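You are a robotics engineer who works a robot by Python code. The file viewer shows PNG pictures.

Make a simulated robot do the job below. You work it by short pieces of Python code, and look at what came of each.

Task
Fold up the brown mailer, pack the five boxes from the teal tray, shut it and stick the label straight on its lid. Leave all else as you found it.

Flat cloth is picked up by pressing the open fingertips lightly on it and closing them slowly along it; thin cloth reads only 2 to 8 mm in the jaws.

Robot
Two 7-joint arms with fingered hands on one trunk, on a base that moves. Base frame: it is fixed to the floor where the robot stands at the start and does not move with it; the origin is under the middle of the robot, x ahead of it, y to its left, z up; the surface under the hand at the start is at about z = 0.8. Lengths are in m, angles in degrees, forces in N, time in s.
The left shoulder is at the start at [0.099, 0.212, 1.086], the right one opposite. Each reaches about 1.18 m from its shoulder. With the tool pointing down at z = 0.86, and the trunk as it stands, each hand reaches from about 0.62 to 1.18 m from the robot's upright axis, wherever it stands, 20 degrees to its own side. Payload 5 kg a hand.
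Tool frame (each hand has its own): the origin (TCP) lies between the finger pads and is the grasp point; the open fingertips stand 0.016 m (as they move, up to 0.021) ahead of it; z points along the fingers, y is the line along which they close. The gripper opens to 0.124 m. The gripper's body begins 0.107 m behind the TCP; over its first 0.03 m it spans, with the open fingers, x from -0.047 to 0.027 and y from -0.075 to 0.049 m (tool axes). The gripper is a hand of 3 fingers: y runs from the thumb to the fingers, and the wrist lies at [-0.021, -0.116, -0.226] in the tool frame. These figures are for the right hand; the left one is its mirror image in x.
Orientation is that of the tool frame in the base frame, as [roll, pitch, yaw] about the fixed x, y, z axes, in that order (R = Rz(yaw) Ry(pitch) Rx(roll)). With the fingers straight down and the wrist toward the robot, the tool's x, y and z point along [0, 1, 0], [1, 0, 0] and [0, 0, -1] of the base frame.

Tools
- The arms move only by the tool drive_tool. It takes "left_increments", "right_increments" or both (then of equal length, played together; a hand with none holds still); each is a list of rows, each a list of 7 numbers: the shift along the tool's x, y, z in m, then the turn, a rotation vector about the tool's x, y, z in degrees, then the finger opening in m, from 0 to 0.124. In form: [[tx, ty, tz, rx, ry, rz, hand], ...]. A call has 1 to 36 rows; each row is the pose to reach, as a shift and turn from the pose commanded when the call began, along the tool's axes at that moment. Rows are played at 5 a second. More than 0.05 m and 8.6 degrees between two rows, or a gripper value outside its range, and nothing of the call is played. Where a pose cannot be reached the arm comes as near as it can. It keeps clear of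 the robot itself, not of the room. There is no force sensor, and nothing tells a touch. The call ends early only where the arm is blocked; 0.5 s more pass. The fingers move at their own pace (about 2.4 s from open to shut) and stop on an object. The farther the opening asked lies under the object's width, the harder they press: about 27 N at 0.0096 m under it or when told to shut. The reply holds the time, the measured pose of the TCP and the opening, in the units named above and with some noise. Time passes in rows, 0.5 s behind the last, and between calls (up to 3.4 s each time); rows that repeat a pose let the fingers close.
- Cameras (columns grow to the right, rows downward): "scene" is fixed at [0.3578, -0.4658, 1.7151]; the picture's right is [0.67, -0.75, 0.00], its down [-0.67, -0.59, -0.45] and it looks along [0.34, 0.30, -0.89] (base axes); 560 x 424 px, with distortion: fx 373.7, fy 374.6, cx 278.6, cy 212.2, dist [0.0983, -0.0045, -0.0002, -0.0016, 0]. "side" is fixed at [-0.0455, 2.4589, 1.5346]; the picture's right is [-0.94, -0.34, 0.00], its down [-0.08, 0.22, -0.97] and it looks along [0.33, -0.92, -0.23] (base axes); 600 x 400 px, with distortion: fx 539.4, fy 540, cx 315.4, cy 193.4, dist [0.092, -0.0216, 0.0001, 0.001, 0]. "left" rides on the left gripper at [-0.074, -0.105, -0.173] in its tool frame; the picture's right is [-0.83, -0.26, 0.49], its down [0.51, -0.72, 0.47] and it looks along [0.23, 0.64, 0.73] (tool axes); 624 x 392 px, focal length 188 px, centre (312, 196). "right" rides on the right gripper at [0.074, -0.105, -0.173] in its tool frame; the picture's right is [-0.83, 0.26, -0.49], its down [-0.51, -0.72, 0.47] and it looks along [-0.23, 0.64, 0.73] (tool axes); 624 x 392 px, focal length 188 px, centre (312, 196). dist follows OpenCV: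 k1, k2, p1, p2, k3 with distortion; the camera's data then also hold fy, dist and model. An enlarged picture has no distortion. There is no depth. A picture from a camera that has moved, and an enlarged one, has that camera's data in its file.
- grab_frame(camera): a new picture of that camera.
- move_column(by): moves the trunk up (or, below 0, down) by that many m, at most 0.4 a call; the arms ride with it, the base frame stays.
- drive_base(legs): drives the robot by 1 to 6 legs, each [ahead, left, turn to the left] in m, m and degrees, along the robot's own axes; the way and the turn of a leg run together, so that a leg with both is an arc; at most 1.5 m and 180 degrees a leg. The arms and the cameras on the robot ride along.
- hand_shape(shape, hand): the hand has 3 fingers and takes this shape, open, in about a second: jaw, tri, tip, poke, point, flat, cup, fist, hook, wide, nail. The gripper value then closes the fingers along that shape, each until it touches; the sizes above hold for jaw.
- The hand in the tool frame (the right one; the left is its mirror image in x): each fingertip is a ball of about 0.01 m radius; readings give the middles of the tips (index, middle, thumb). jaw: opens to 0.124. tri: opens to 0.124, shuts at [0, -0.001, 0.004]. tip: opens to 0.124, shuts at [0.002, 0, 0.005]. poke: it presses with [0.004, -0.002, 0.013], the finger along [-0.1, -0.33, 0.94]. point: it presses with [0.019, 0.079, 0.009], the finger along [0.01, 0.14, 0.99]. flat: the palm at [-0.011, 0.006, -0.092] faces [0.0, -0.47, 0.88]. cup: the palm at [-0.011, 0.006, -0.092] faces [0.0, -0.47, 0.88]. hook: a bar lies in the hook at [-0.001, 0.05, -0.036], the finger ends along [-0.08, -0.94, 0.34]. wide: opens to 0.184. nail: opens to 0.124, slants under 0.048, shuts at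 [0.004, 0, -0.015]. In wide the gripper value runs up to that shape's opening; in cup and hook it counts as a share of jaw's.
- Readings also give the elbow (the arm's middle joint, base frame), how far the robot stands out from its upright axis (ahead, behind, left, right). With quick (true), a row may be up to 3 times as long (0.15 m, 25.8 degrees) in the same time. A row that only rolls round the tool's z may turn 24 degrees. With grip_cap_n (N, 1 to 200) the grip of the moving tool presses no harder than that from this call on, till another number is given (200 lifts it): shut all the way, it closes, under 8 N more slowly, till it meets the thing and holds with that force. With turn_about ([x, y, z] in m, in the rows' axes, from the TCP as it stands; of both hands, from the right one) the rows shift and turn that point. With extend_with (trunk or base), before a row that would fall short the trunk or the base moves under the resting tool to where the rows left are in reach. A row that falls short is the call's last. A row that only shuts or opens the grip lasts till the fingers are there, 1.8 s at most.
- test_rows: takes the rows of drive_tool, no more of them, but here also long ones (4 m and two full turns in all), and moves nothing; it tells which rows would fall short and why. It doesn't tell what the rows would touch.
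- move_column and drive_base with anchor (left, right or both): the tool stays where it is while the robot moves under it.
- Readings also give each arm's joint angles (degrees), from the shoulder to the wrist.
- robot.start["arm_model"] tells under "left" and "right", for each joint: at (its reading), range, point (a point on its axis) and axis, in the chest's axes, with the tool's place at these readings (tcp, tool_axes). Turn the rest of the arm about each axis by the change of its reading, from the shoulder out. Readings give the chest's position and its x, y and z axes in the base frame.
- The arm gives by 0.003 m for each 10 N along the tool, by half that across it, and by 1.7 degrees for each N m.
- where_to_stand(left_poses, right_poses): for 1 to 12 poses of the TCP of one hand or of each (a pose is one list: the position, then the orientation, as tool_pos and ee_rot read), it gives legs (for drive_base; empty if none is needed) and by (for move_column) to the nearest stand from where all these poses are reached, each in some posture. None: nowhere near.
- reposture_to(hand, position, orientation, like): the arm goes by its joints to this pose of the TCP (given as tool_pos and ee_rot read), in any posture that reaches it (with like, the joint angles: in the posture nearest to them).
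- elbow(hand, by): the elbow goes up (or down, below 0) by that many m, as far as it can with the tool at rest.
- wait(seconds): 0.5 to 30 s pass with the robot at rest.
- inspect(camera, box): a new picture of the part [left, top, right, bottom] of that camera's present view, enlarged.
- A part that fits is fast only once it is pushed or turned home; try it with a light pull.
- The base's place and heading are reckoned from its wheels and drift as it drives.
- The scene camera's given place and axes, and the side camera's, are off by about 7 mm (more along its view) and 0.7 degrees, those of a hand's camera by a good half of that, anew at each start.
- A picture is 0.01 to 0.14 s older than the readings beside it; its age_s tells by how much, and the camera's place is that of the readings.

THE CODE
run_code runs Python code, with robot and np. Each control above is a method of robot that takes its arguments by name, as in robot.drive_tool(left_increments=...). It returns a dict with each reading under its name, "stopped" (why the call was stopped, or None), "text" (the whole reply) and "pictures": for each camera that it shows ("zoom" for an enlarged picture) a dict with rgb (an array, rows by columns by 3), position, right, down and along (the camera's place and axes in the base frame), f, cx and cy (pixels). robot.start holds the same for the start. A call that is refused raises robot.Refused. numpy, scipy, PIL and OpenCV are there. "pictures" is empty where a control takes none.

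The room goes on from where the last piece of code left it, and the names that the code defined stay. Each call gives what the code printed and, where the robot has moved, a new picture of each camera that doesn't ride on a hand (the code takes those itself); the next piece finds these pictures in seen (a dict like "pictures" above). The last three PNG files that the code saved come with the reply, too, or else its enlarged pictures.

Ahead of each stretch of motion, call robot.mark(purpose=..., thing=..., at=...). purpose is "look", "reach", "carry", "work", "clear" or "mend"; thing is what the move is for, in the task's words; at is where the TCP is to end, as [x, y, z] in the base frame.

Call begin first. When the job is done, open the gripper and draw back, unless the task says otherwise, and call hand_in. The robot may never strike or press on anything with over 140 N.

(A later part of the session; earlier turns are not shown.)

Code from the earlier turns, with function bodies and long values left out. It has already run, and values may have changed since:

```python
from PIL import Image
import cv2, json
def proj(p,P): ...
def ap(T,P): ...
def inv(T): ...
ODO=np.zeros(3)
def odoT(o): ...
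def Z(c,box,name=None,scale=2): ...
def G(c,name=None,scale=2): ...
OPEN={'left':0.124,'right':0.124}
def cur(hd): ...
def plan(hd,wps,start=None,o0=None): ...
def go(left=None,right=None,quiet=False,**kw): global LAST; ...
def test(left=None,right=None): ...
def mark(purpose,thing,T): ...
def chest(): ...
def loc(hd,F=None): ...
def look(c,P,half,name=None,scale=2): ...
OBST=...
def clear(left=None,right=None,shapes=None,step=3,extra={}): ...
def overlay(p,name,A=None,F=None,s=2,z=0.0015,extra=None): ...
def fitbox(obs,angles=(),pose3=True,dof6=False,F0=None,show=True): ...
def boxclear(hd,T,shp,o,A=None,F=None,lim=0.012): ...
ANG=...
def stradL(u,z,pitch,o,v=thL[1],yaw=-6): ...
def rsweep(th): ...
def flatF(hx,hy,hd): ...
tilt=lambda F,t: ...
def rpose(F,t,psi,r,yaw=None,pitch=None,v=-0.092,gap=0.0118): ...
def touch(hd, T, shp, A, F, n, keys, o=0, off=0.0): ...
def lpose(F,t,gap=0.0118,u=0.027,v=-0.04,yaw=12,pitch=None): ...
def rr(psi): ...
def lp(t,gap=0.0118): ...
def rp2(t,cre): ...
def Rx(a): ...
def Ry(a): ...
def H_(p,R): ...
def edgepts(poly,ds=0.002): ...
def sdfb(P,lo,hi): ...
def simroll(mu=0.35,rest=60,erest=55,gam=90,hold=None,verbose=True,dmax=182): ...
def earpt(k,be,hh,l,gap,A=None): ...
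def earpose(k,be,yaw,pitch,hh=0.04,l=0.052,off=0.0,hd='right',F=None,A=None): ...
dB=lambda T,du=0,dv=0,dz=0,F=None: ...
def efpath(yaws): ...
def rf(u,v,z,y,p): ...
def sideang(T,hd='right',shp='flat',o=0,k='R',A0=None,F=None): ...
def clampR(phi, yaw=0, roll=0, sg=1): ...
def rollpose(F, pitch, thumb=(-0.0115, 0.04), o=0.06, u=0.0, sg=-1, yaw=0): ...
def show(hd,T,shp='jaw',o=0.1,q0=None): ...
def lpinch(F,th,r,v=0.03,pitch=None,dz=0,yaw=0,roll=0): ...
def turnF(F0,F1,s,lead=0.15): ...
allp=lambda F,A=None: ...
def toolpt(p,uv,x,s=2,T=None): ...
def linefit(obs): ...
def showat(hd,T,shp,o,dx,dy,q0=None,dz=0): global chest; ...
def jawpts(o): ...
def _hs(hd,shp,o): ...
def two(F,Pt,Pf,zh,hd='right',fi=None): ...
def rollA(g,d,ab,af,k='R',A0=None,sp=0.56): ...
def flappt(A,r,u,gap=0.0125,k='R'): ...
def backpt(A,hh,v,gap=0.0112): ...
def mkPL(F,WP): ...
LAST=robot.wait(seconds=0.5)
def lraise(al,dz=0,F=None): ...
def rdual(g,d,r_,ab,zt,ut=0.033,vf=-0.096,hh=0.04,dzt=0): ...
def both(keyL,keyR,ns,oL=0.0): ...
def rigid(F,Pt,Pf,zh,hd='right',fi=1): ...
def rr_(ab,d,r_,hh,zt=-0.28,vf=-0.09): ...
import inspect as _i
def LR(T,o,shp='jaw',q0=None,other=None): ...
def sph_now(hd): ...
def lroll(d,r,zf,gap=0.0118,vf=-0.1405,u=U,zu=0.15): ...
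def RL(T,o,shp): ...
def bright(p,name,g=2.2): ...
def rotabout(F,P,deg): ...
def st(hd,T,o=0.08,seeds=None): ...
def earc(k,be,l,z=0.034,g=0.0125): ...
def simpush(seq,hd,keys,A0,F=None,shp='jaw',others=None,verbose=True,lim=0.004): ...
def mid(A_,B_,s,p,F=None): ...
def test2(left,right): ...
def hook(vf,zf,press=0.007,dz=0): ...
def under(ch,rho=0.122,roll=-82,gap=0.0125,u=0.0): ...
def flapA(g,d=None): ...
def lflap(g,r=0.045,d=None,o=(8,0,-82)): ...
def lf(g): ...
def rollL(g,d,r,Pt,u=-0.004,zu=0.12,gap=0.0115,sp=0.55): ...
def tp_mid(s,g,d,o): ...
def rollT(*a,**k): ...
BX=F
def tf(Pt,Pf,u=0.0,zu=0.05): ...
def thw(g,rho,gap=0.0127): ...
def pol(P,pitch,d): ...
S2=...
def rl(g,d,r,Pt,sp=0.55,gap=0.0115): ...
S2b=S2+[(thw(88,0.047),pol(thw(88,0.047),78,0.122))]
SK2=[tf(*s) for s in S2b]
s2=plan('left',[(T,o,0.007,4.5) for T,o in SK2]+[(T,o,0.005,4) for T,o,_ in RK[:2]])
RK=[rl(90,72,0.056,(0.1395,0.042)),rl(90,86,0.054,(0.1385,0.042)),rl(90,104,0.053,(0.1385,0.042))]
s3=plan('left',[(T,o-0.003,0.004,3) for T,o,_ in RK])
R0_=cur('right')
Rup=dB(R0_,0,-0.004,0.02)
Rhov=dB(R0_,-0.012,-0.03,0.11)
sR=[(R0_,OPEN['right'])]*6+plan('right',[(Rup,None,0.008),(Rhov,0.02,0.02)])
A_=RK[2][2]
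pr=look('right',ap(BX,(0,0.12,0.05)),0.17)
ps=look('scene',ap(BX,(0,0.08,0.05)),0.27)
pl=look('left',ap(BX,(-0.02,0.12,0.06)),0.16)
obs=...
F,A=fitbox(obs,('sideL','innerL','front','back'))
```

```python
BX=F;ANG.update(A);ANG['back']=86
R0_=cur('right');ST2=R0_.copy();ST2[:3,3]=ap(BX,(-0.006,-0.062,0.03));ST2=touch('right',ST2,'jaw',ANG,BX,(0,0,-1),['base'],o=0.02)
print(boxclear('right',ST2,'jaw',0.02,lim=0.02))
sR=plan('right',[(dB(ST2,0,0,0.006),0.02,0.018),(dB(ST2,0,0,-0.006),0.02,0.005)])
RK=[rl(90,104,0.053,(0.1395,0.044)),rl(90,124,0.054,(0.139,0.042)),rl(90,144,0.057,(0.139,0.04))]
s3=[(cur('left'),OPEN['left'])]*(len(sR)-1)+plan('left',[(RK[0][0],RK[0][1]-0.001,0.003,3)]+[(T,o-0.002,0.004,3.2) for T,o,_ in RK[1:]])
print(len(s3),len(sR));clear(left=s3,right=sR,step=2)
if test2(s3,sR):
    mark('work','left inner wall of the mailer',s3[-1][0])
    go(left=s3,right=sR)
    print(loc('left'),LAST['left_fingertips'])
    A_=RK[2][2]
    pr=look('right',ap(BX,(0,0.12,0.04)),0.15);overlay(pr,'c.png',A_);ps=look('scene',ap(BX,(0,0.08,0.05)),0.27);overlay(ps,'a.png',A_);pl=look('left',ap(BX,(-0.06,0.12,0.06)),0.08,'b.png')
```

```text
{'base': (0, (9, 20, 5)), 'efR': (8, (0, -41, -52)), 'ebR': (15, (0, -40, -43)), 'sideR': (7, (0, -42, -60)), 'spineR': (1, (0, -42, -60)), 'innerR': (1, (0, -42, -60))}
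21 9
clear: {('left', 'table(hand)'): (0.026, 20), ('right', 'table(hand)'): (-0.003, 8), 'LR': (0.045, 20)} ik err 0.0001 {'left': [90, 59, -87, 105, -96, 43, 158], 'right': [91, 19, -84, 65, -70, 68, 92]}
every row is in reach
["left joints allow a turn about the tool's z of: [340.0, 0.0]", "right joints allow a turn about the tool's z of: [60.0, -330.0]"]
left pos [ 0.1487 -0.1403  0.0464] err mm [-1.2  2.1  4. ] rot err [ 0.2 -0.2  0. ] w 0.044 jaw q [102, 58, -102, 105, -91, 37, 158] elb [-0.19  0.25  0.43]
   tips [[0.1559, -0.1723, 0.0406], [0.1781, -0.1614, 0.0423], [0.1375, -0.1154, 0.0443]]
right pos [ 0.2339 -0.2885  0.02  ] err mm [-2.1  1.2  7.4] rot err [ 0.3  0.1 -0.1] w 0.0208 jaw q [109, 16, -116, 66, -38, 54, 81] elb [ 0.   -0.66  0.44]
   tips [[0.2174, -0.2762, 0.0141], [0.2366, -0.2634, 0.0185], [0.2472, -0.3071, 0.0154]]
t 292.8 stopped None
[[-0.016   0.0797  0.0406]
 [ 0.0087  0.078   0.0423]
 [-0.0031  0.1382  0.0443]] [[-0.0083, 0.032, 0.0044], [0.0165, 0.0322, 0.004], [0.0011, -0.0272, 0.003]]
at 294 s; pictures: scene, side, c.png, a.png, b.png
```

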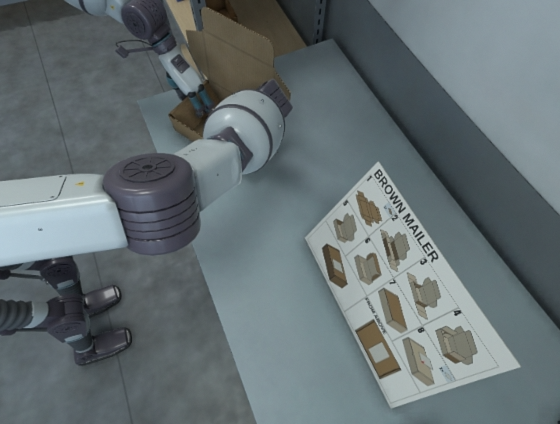

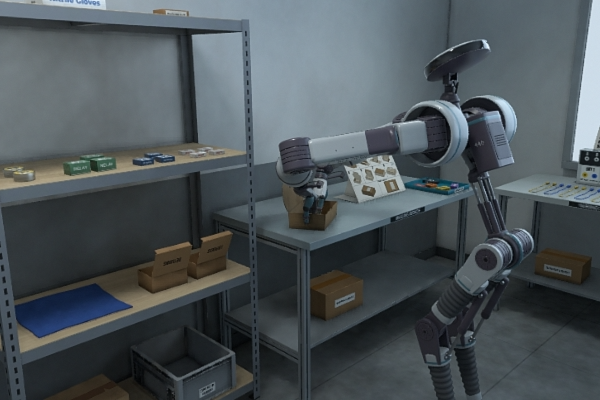

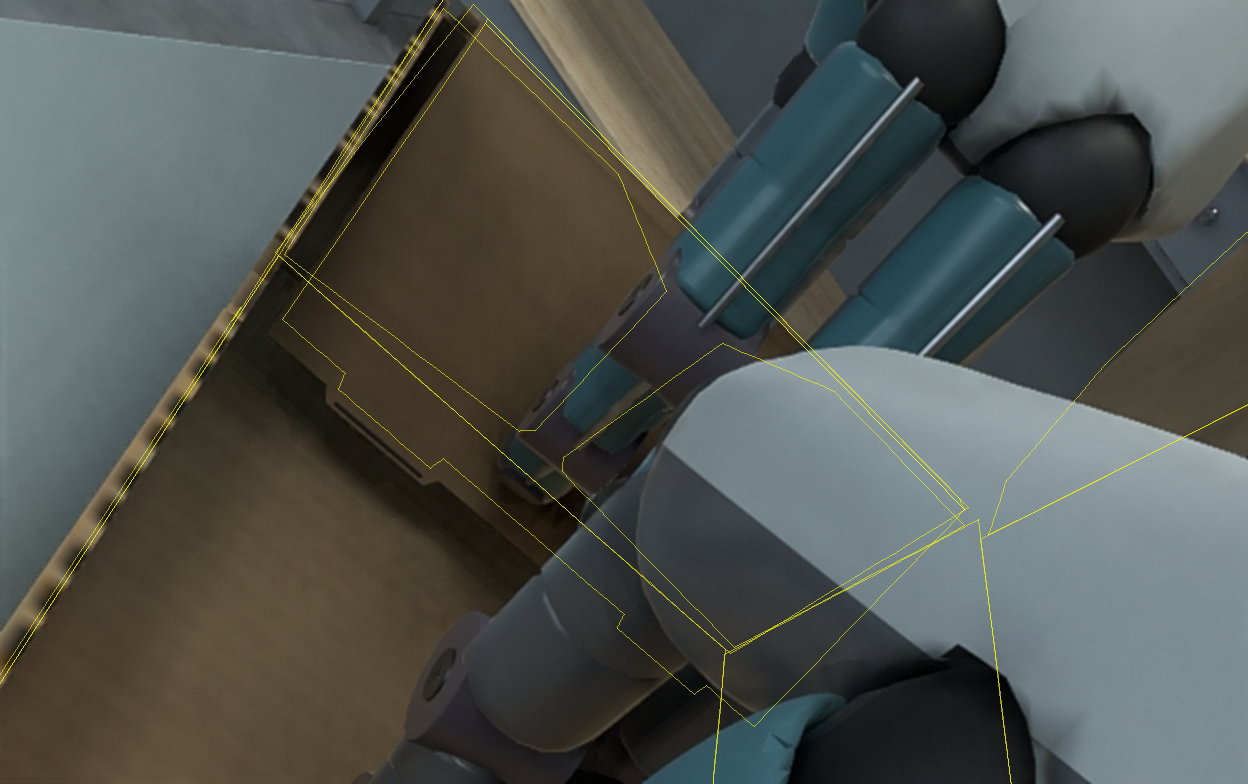

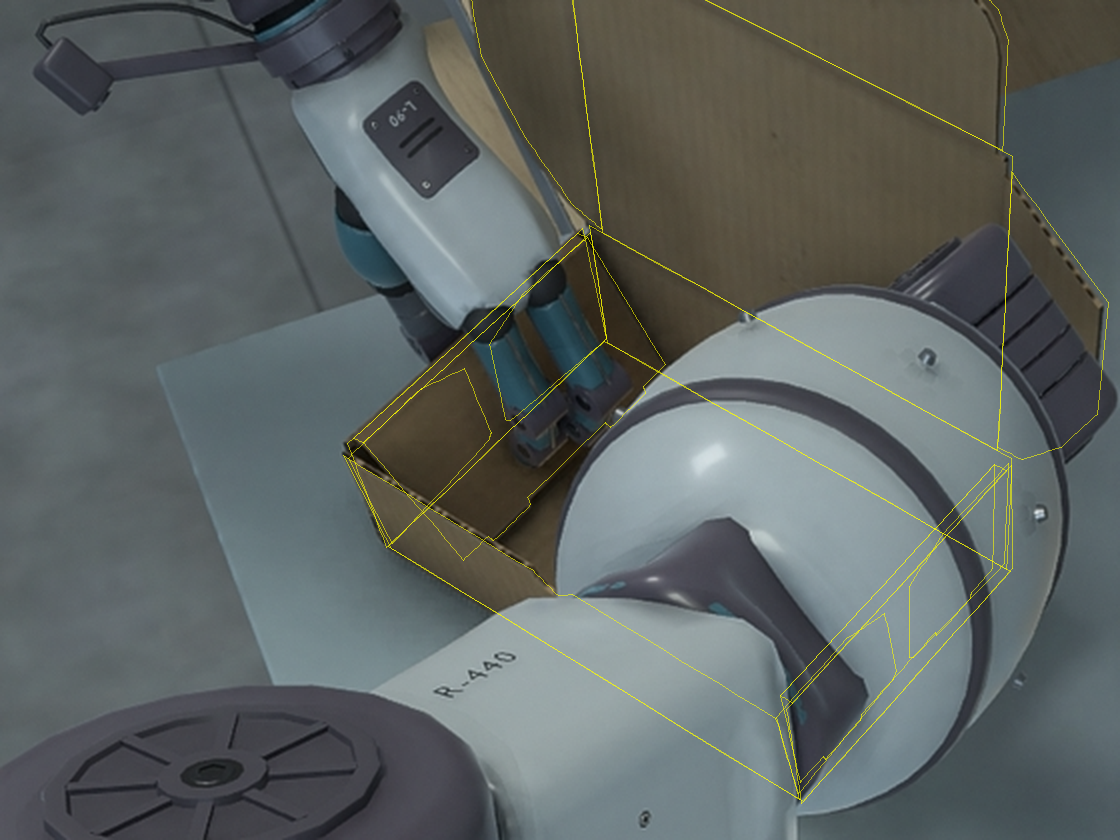

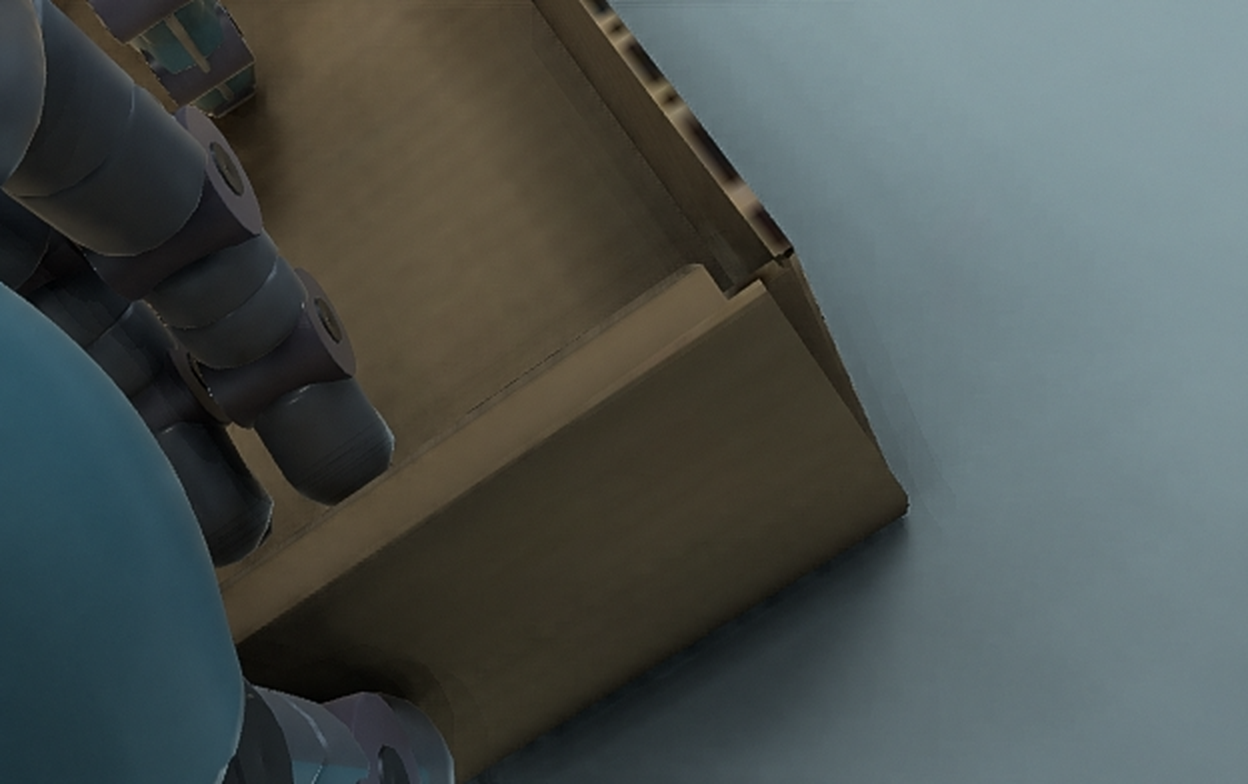

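```python
Ka=tf((0.139,0.043),(0.085,0.028),u=-0.004);Kb=tf((0.139,0.0415),(0.0925,0.0195),u=-0.004);Kc=tf((0.139,0.038),(0.109,0.0245),u=-0.004)
print([(round(o,3),round(np.degrees(np.arcsin((inv(BX)@T)[2,1])))) for T,o in(Ka,Kb,Kc)])
s4=plan('left',[(Ka[0],Ka[1],0.004,3.5),(Kb[0],Kb[1],0.004,3.5)])
s4+=plan('left',[(Kc[0],0.0,0.002)],start=Kb[0],o0=Kb[1])+[(Kc[0],0.0)]*4
print([round(o,3) for T,o in s4]);clear(left=s4);test(left=s4)
```

```text
[(0.035, -14), (0.031, -24), (0.012, -22)]
[np.float64(0.037), np.float64(0.037), np.float64(0.036), np.float64(0.035), np.float64(0.034), np.float64(0.033), np.float64(0.031), 0.031, np.float64(0.027), np.float64(0.021), np.float64(0.015), np.float64(0.009), np.float64(0.003), 0.0, 0.0, 0.0, 0.0, 0.0]
clear: {('left', 'table(hand)'): (0.011, 6), 'LR': (0.035, 6)} ik err 0.0001 {'left': [79, 48, -67, 99, -108, 76, 159], 'right': [92, 19, -85, 65, -69, 67, 92]}
left_increments 18 every row is in reach
left fingertips at the last pose, as now bent (base frame): [[0.787, 0.239, 0.82], [0.81, 0.237, 0.821], [0.797, 0.288, 0.842]]
at 294 s; pictures: scene, side
```

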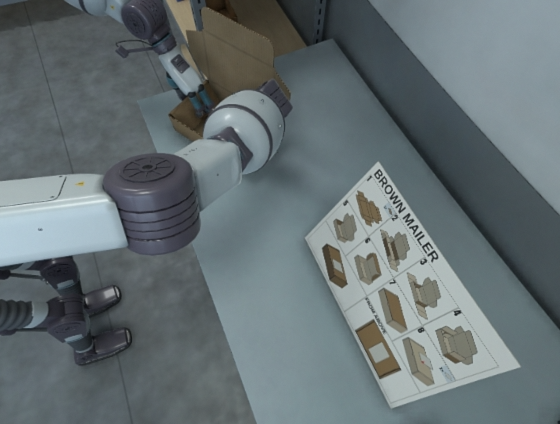

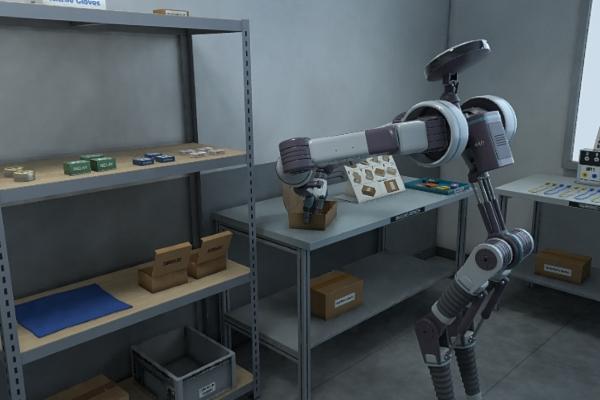

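```python
mark('work','left inner wall of the mailer',Kc[0])
go(left=s4)
print(loc('left'),LAST['left_fingertips'])
pr=look('right',ap(BX,(-0.03,0.12,0.02)),0.09);bright(pr,'c.png',2.2);pl=look('left',ap(BX,(-0.06,0.12,0.06)),0.08,'b.png');p5=look('right',ap(BX,(-0.044,0.1218,0.003)),0.04);bright(p5,'a.png',3)
```

```text
["left joints allow a turn about the tool's z of: [140.0, 0.0]"]
left pos [ 0.1434 -0.1294  0.0392] err mm [0.3 1.3 4.1] rot err [-0.5 -0.3  0.5] w 0.0172 jaw q [107, 50, -106, 100, -93, 56, 163] elb [-0.13  0.2   0.44]
   tips [[0.1414, -0.1455, 0.0292], [0.1635, -0.1353, 0.0314], [0.1403, -0.1192, 0.0419]]
right pos [ 0.2364 -0.2886  0.0194] err mm [0.5 1.1 6.8] rot err [-0.  -0.2 -0.2] w 0.0193 jaw q [109, 16, -117, 66, -37, 53, 80] elb [ 0.   -0.66  0.44]
   tips [[0.2218, -0.2786, 0.0144], [0.2394, -0.2637, 0.0169], [0.2456, -0.3039, 0.0168]]
t 297.4 stopped None
[[-0.015   0.1102  0.0292]
 [ 0.0093  0.1078  0.0314]
 [-0.0027  0.1334  0.0419]] [[-0.0084, 0.0166, 0.0041], [0.016, 0.0155, 0.0023], [0.0013, -0.0108, 0.0014]]
at 297 s; pictures: scene, side, c.png, b.png, a.png
```

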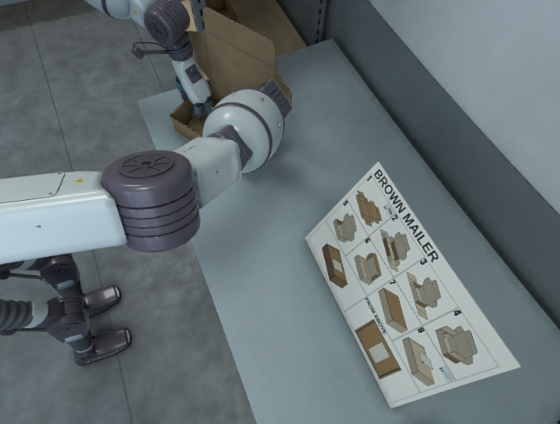

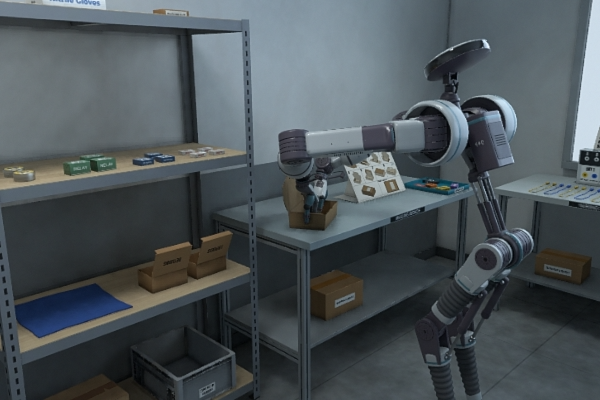

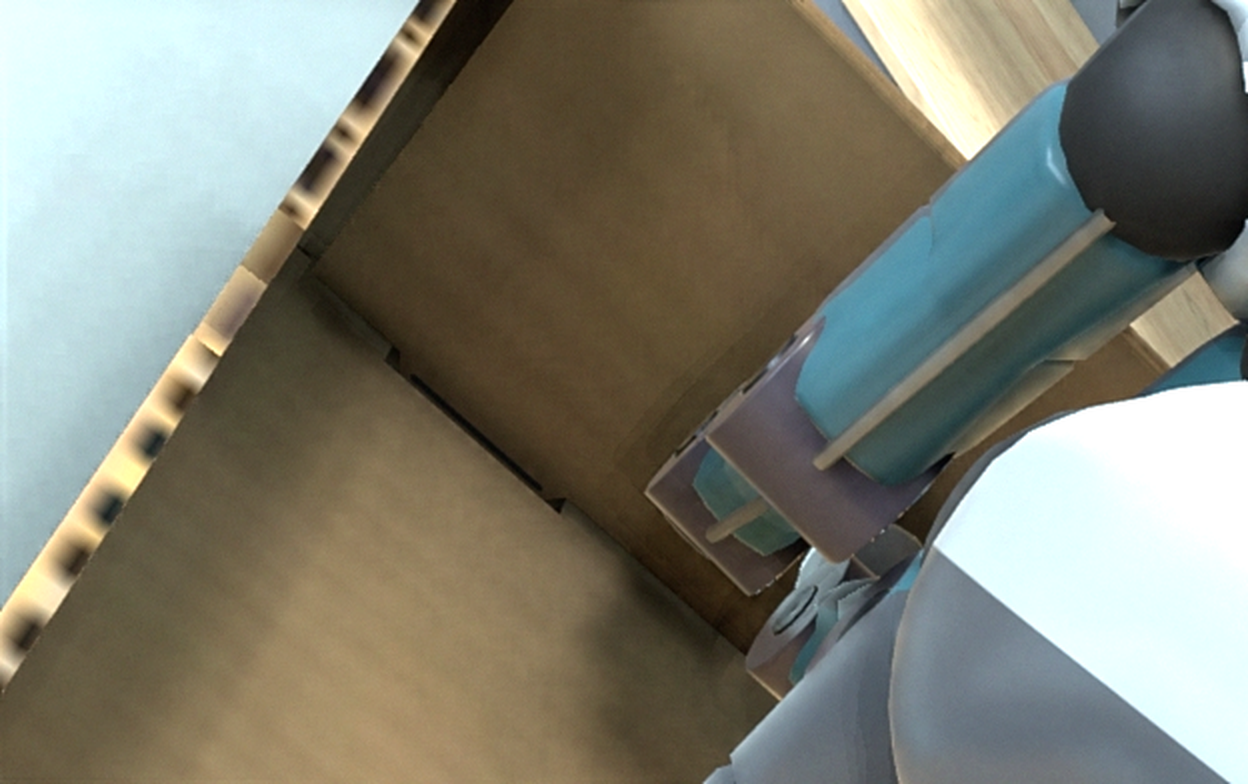

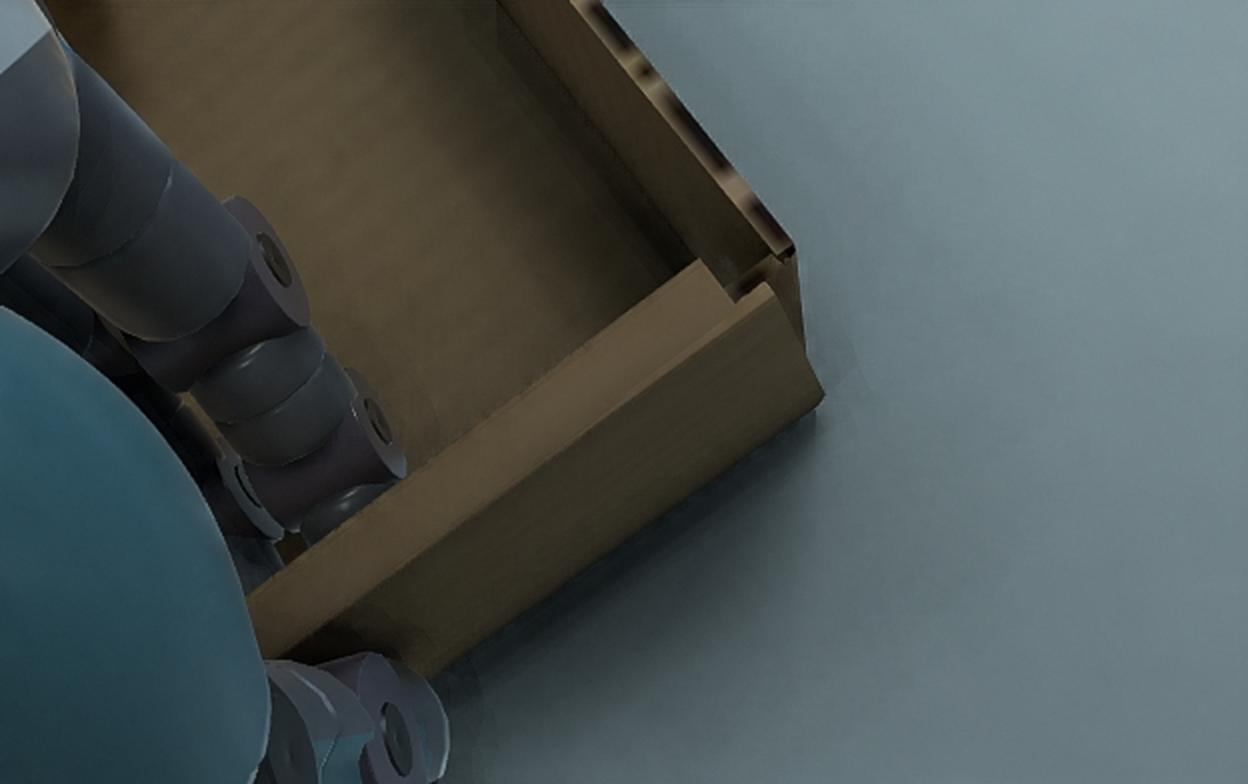

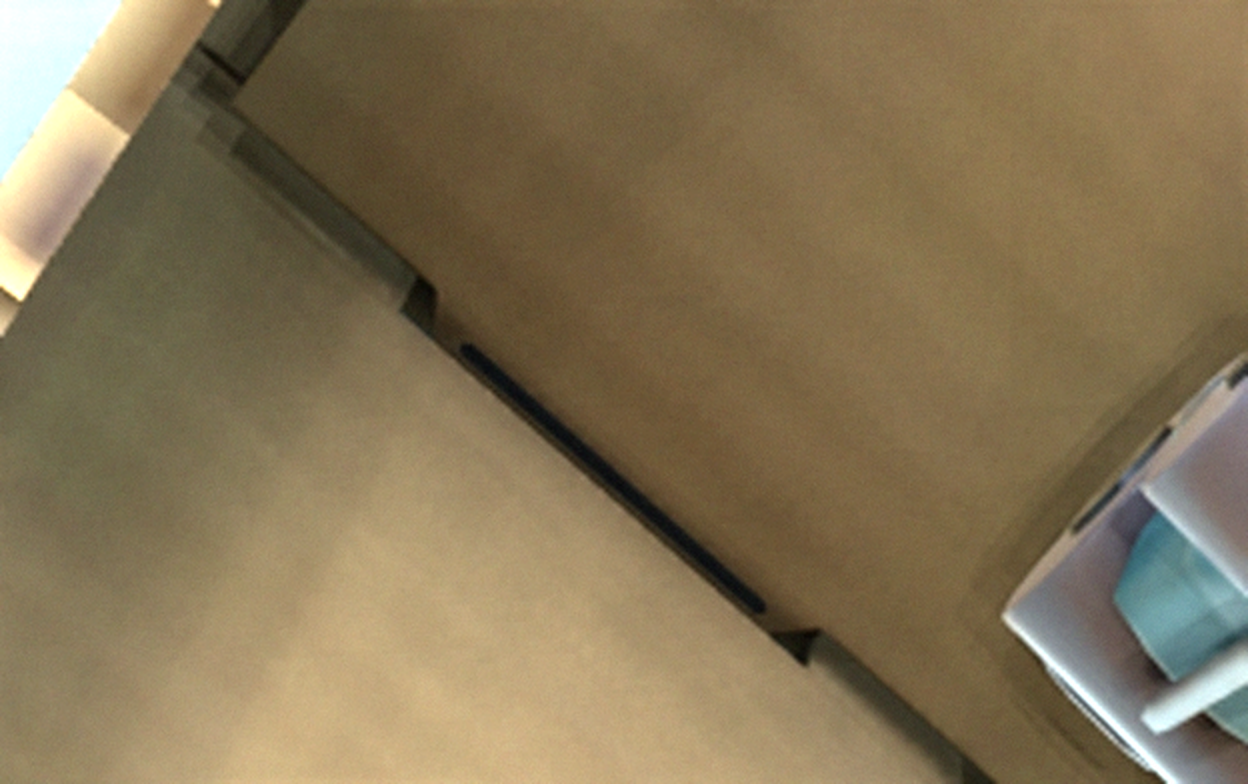

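```python
Ld=dB(cur('left'),0,0,-0.005)
mark('work','top of the left side wall',Ld)
go(left=[(cur('left'),0.0)]+plan('left',[(Ld,0.0,0.0015)]),grip_cap_n=11)
print(loc('left'),LAST['left_fingertips'])
p5=look('right',ap(BX,(-0.044,0.1218,0.003)),0.04);bright(p5,'a.png',3);pl=look('left',ap(BX,(-0.06,0.12,0.06)),0.08,'b.png')
```

```text
["left joints allow a turn about the tool's z of: [140.0, 0.0]"]
left pos [ 0.1443 -0.1311  0.0347] err mm [ 1.2 -0.4  4.6] rot err [-0.4 -0.3  0.2] w 0.0174 jaw q [107, 50, -106, 99, -93, 56, 163] elb [-0.13  0.2   0.44]
   tips [[0.1424, -0.1473, 0.026], [0.1641, -0.138, 0.0244], [0.1403, -0.1188, 0.0377]]
right pos [ 0.2364 -0.2886  0.0194] err mm [0.5 1.1 6.8] rot err [-0.  -0.2 -0.2] w 0.0193 jaw q [109, 16, -117, 66, -37, 53, 80] elb [ 0.   -0.66  0.44]
   tips [[0.2218, -0.2786, 0.0144], [0.2394, -0.2637, 0.0169], [0.2456, -0.3039, 0.0168]]
t 298.9 stopped None
[[-0.015   0.1082  0.026 ]
 [ 0.0085  0.1052  0.0244]
 [-0.0024  0.1338  0.0377]] [[-0.0082, 0.0163, 0.0028], [0.0154, 0.0171, 0.0043], [0.0013, -0.013, 0.002]]
at 299 s; pictures: scene, side, a.png, b.png
```

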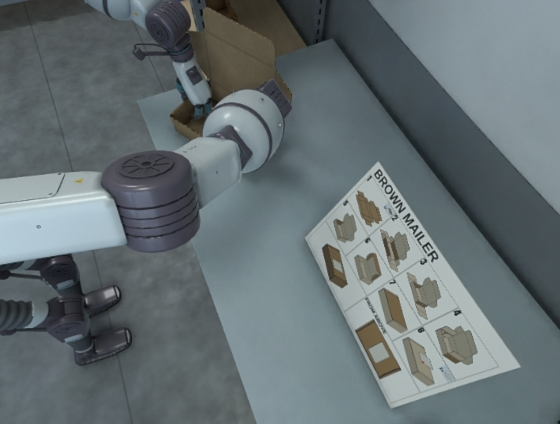

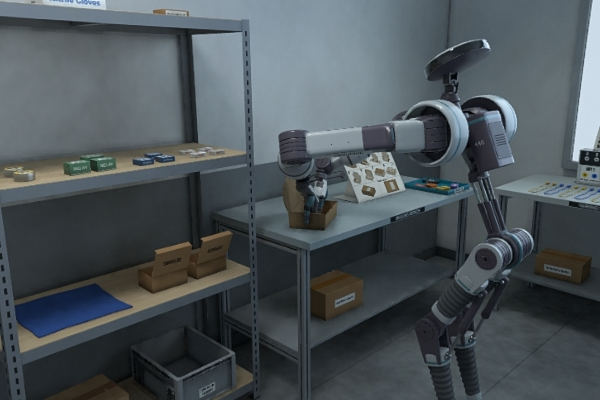

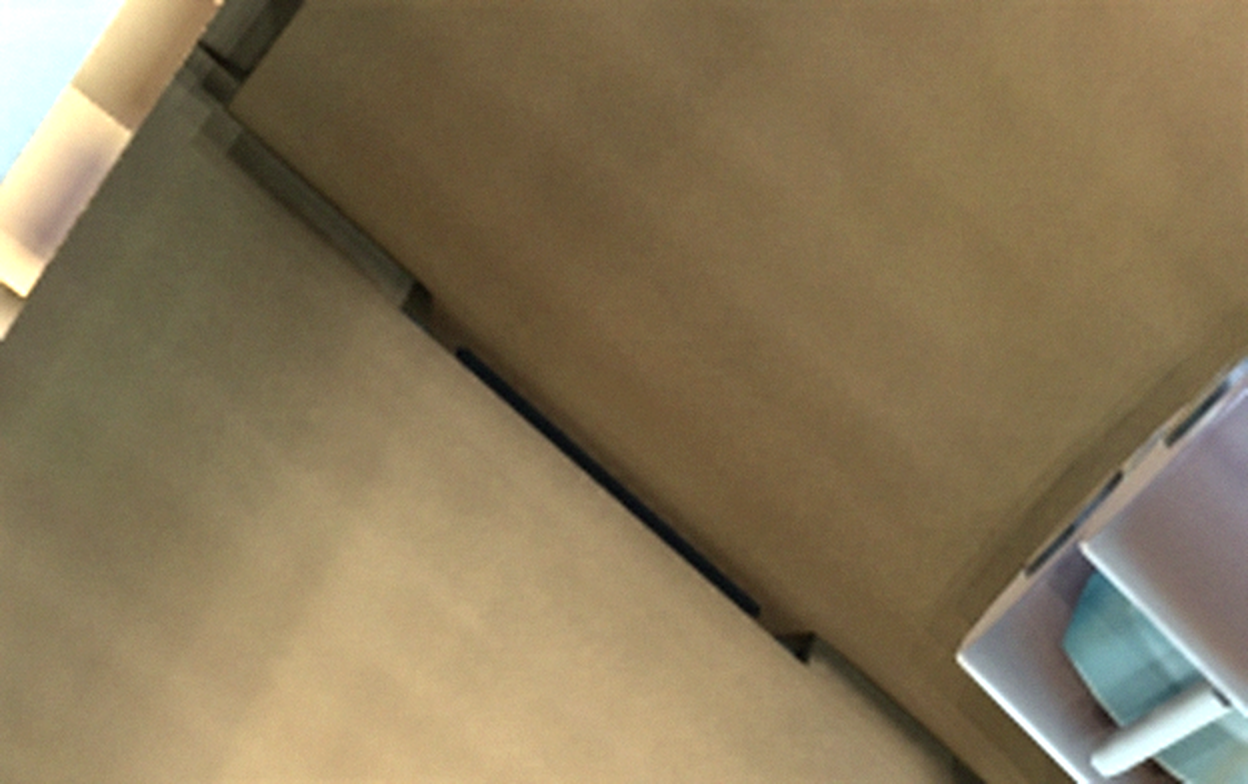

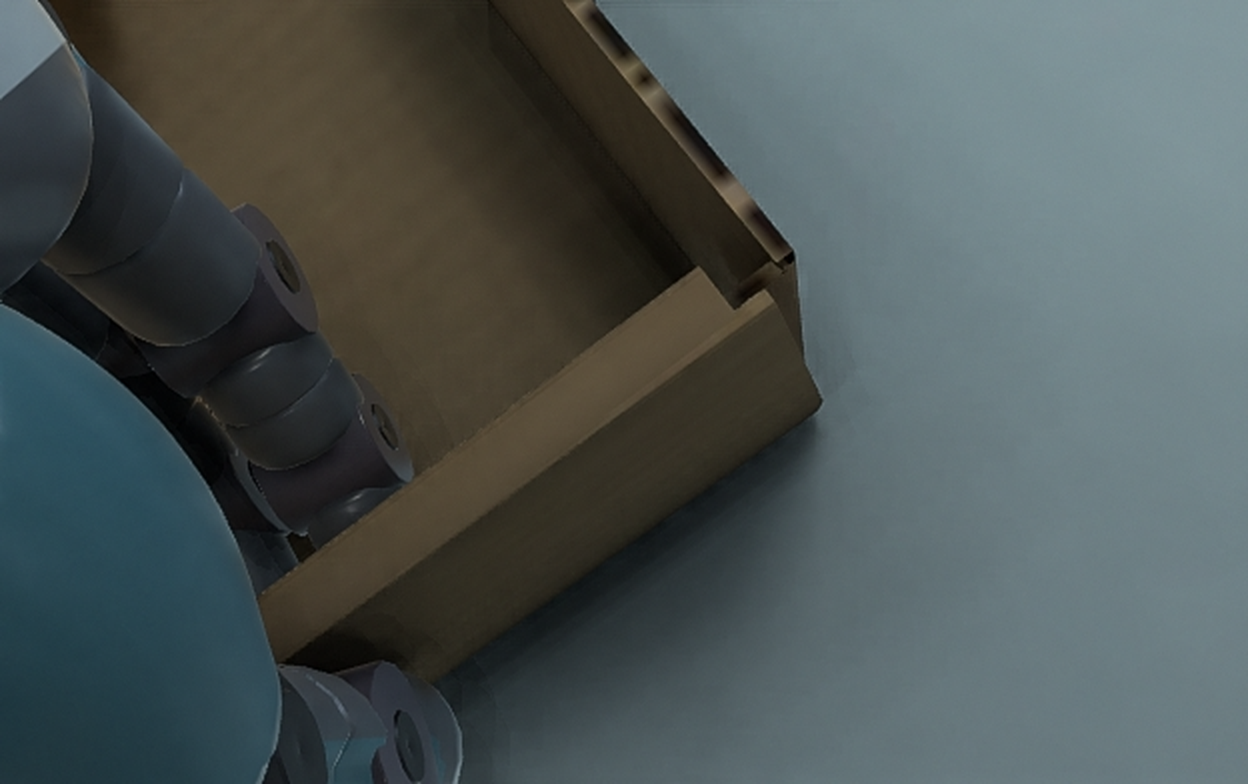

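```python
Ld=dB(cur('left'),0,0,-0.004)
go(left=plan('left',[(Ld,0.0,0.0015)]),grip_cap_n=200)
p5=look('right',ap(BX,(-0.044,0.1218,0.003)),0.04);bright(p5,'a.png',3)
pd=look('side',(0.3,-1.2,0.05),0.45,'b.png');ps=G('scene','c.png')
print(ps['position'],proj(ps,[(0.13,-0.83,0.07),(0.04,-0.96,0.07),(0.55,-1.19,0.02)]))
```

```text
["left joints allow a turn about the tool's z of: [130.0, 0.0]"]
left pos [ 0.1445 -0.1302  0.0344] err mm [1.5 0.5 8.3] rot err [-0.9 -0.6  0.4] w 0.0157 jaw q [106, 50, -106, 99, -93, 55, 163] elb [-0.13  0.2   0.44]
   tips [[0.1421, -0.145, 0.0265], [0.1634, -0.135, 0.0279], [0.1409, -0.1186, 0.0371]]
right pos [ 0.2363 -0.2886  0.0194] err mm [0.4 1.1 6.8] rot err [-0.1 -0.4 -0.2] w 0.019 jaw q [109, 16, -117, 66, -37, 53, 80] elb [ 0.   -0.66  0.44]
   tips [[0.2217, -0.2785, 0.0143], [0.2393, -0.2637, 0.0169], [0.2454, -0.3038, 0.0169]]
t 299.8 stopped None
[ 0.0533 -0.9723  0.9104] [[284.2685 322.8422]
 [270.2475 406.0686]
 [550.8809 413.9743]]
at 300 s; pictures: scene, side, a.png, b.png, c.png
```

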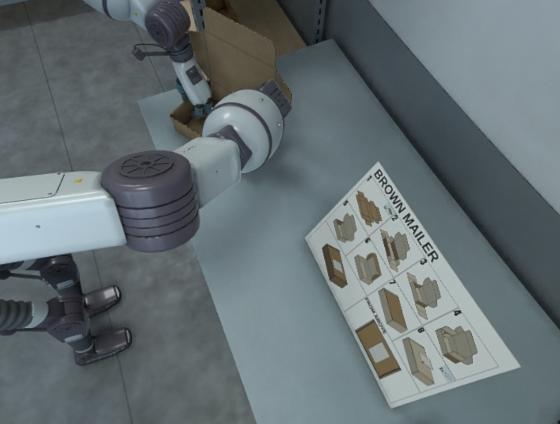

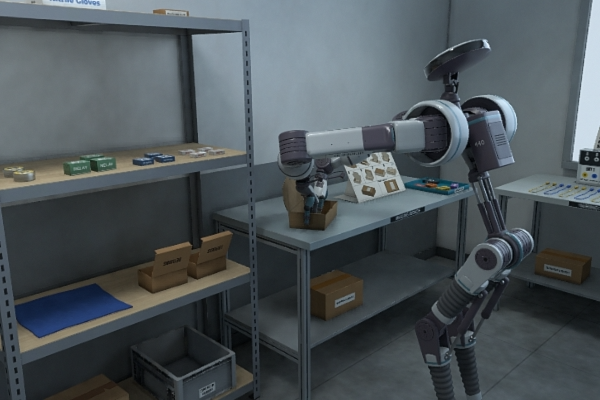

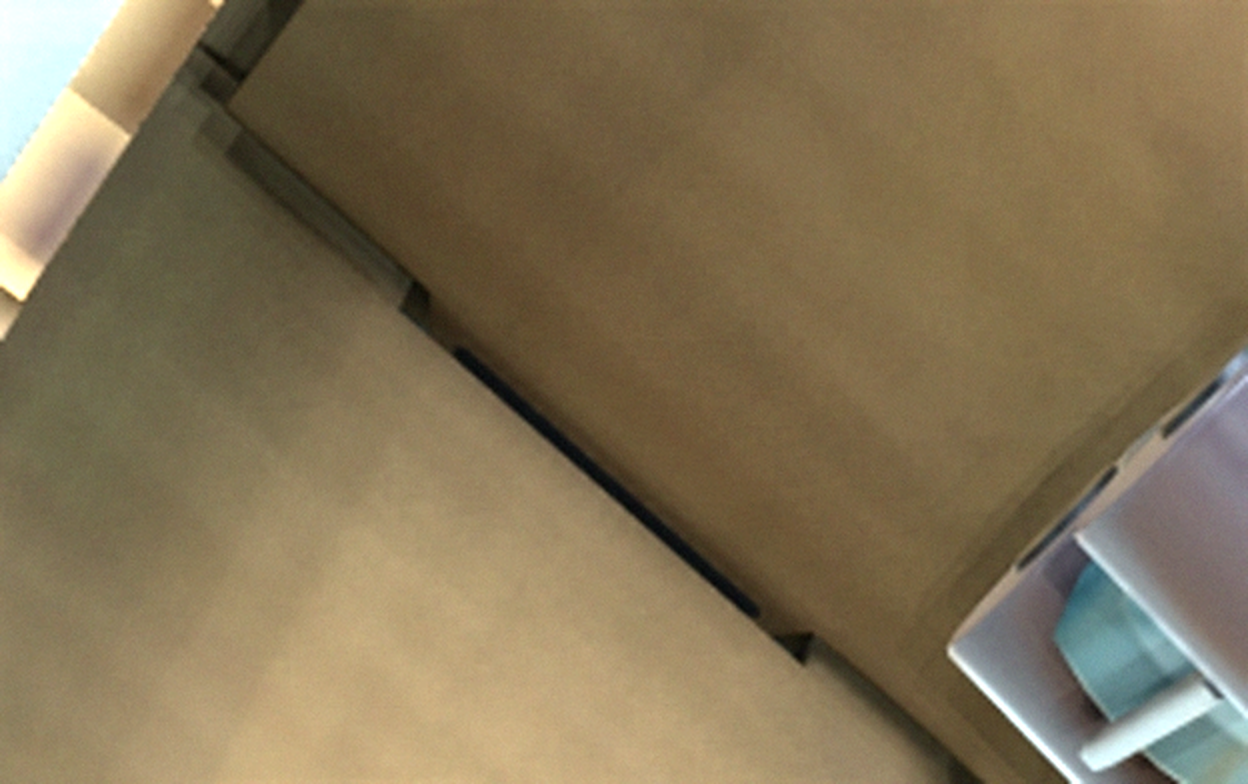

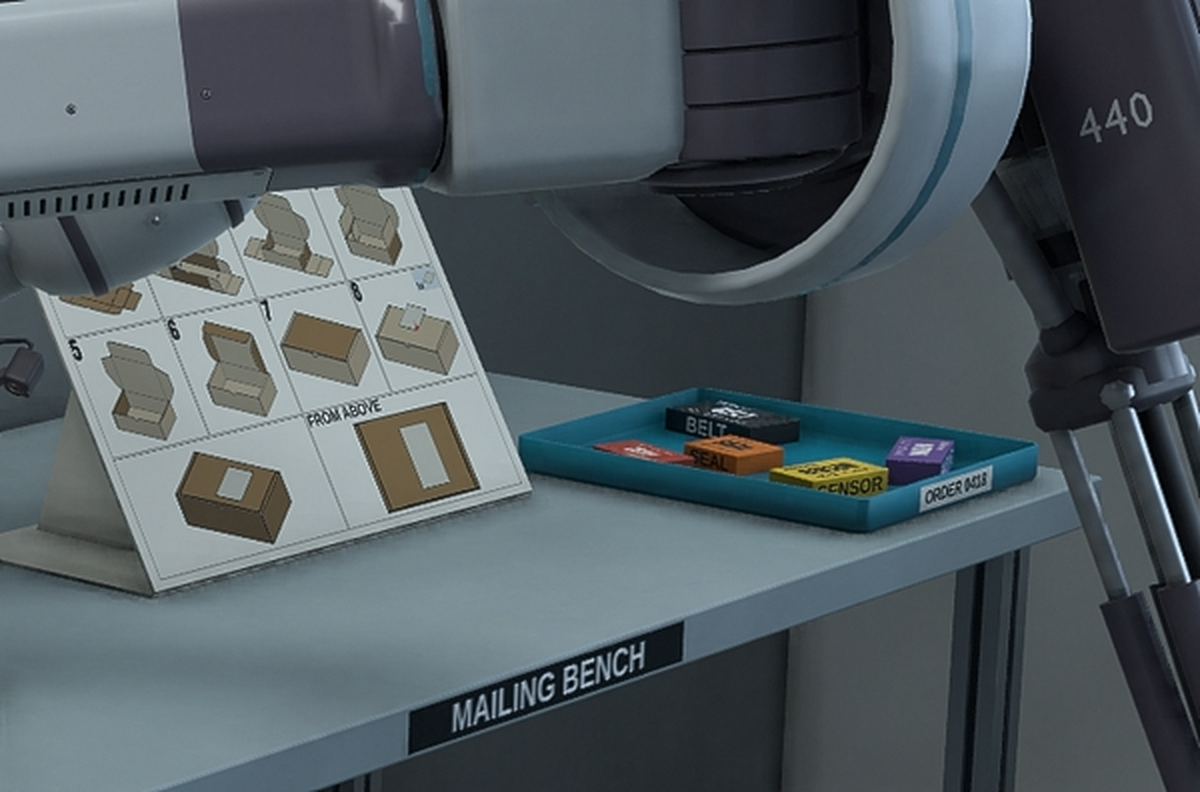

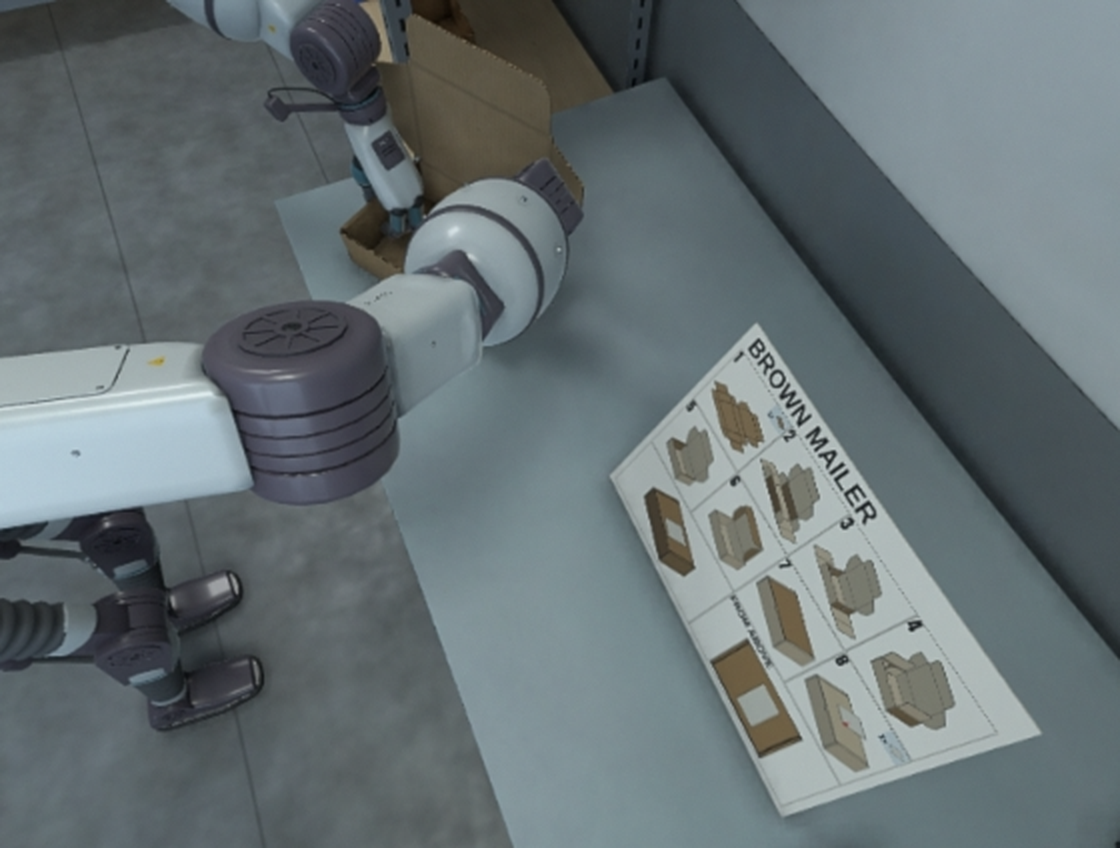

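```python
def rectify(p,P0,ex,ey,w,hh,res=4000,name='a.png'):
    xs=np.arange(0,w,1/res);ys=np.arange(0,hh,1/res);X,Y=np.meshgrid(xs,ys)
    P=np.array(P0)+X[...,None]*np.array(ex)+Y[...,None]*np.array(ey);uv=proj(p,P.reshape(-1,3)).reshape(*X.shape,2).astype('float32')
    im=cv2.remap(p['rgb'],uv[...,0],uv[...,1],cv2.INTER_CUBIC)
    if name: Image.fromarray(im).save(name)
    return im
pz=Z('scene',[385,325,478,396]);
ey=np.array([0.277-0.426,0,-0.267]);Lb=np.linalg.norm(ey);ey/=Lb
rectify(pz,np.array([0.426,-0.955,0.267])+ey*0.11,(0,-1,0),ey,0.125,0.11,8000,'a.png')
pz=Z('scene',[470,340,560,424],'b.png')
pz=Z('scene',[345,300,440,412]);rectify(pz,np.array([0.426,-0.85,0.267])+ey*0.2,(0,-1,0),ey,0.235,0.11,5000,'c.png');
```

```text
at 300 s; pictures: a.png, b.png, c.png
```

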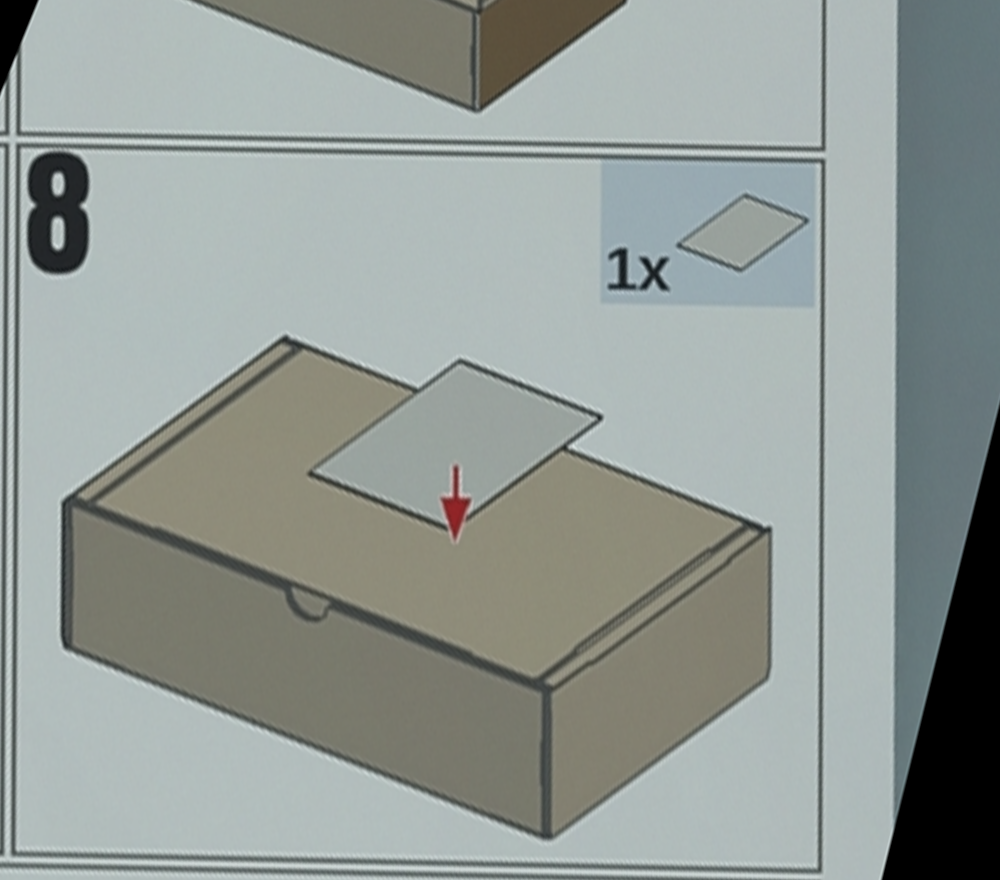

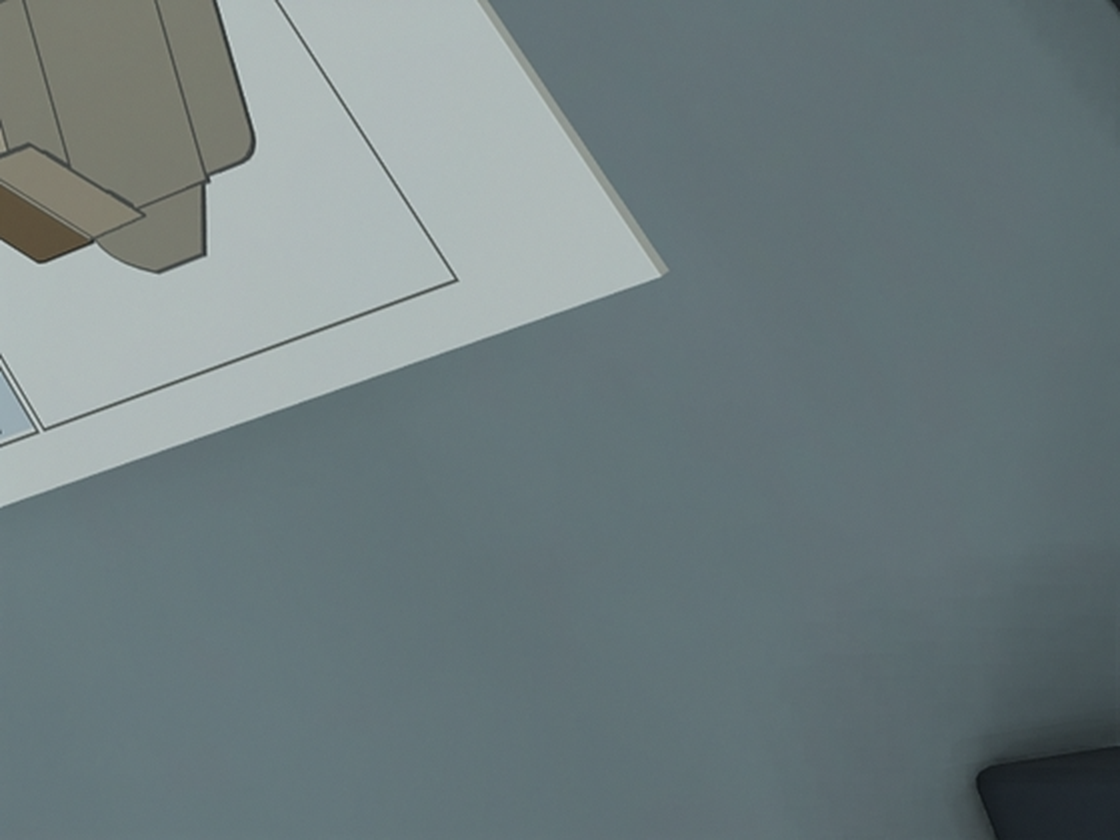

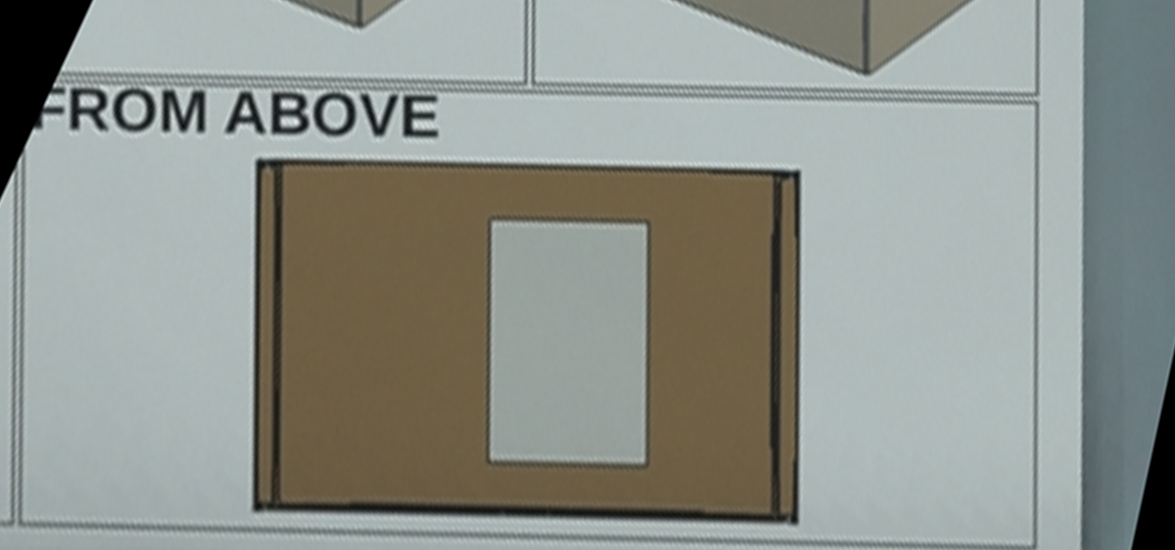

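```python
pd=Z('side',[380,120,600,340],'a.png')
print(OBST.keys(),{k:(np.round(v[1],3),np.round(v[2],3)) for k,v in OBST.items()})
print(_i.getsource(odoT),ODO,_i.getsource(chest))
```

```text
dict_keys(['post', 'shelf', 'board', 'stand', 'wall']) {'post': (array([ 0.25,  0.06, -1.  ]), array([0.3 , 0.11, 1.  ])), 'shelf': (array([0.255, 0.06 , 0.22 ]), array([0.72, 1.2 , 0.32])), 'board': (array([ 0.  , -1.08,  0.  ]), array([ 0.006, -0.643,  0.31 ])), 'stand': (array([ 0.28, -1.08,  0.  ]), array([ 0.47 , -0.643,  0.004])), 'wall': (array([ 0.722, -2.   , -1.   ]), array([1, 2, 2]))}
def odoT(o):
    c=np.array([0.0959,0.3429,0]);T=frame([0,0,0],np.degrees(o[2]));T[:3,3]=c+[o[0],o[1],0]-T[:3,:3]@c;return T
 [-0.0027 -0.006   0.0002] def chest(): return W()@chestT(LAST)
at 300 s; pictures: a.png
```

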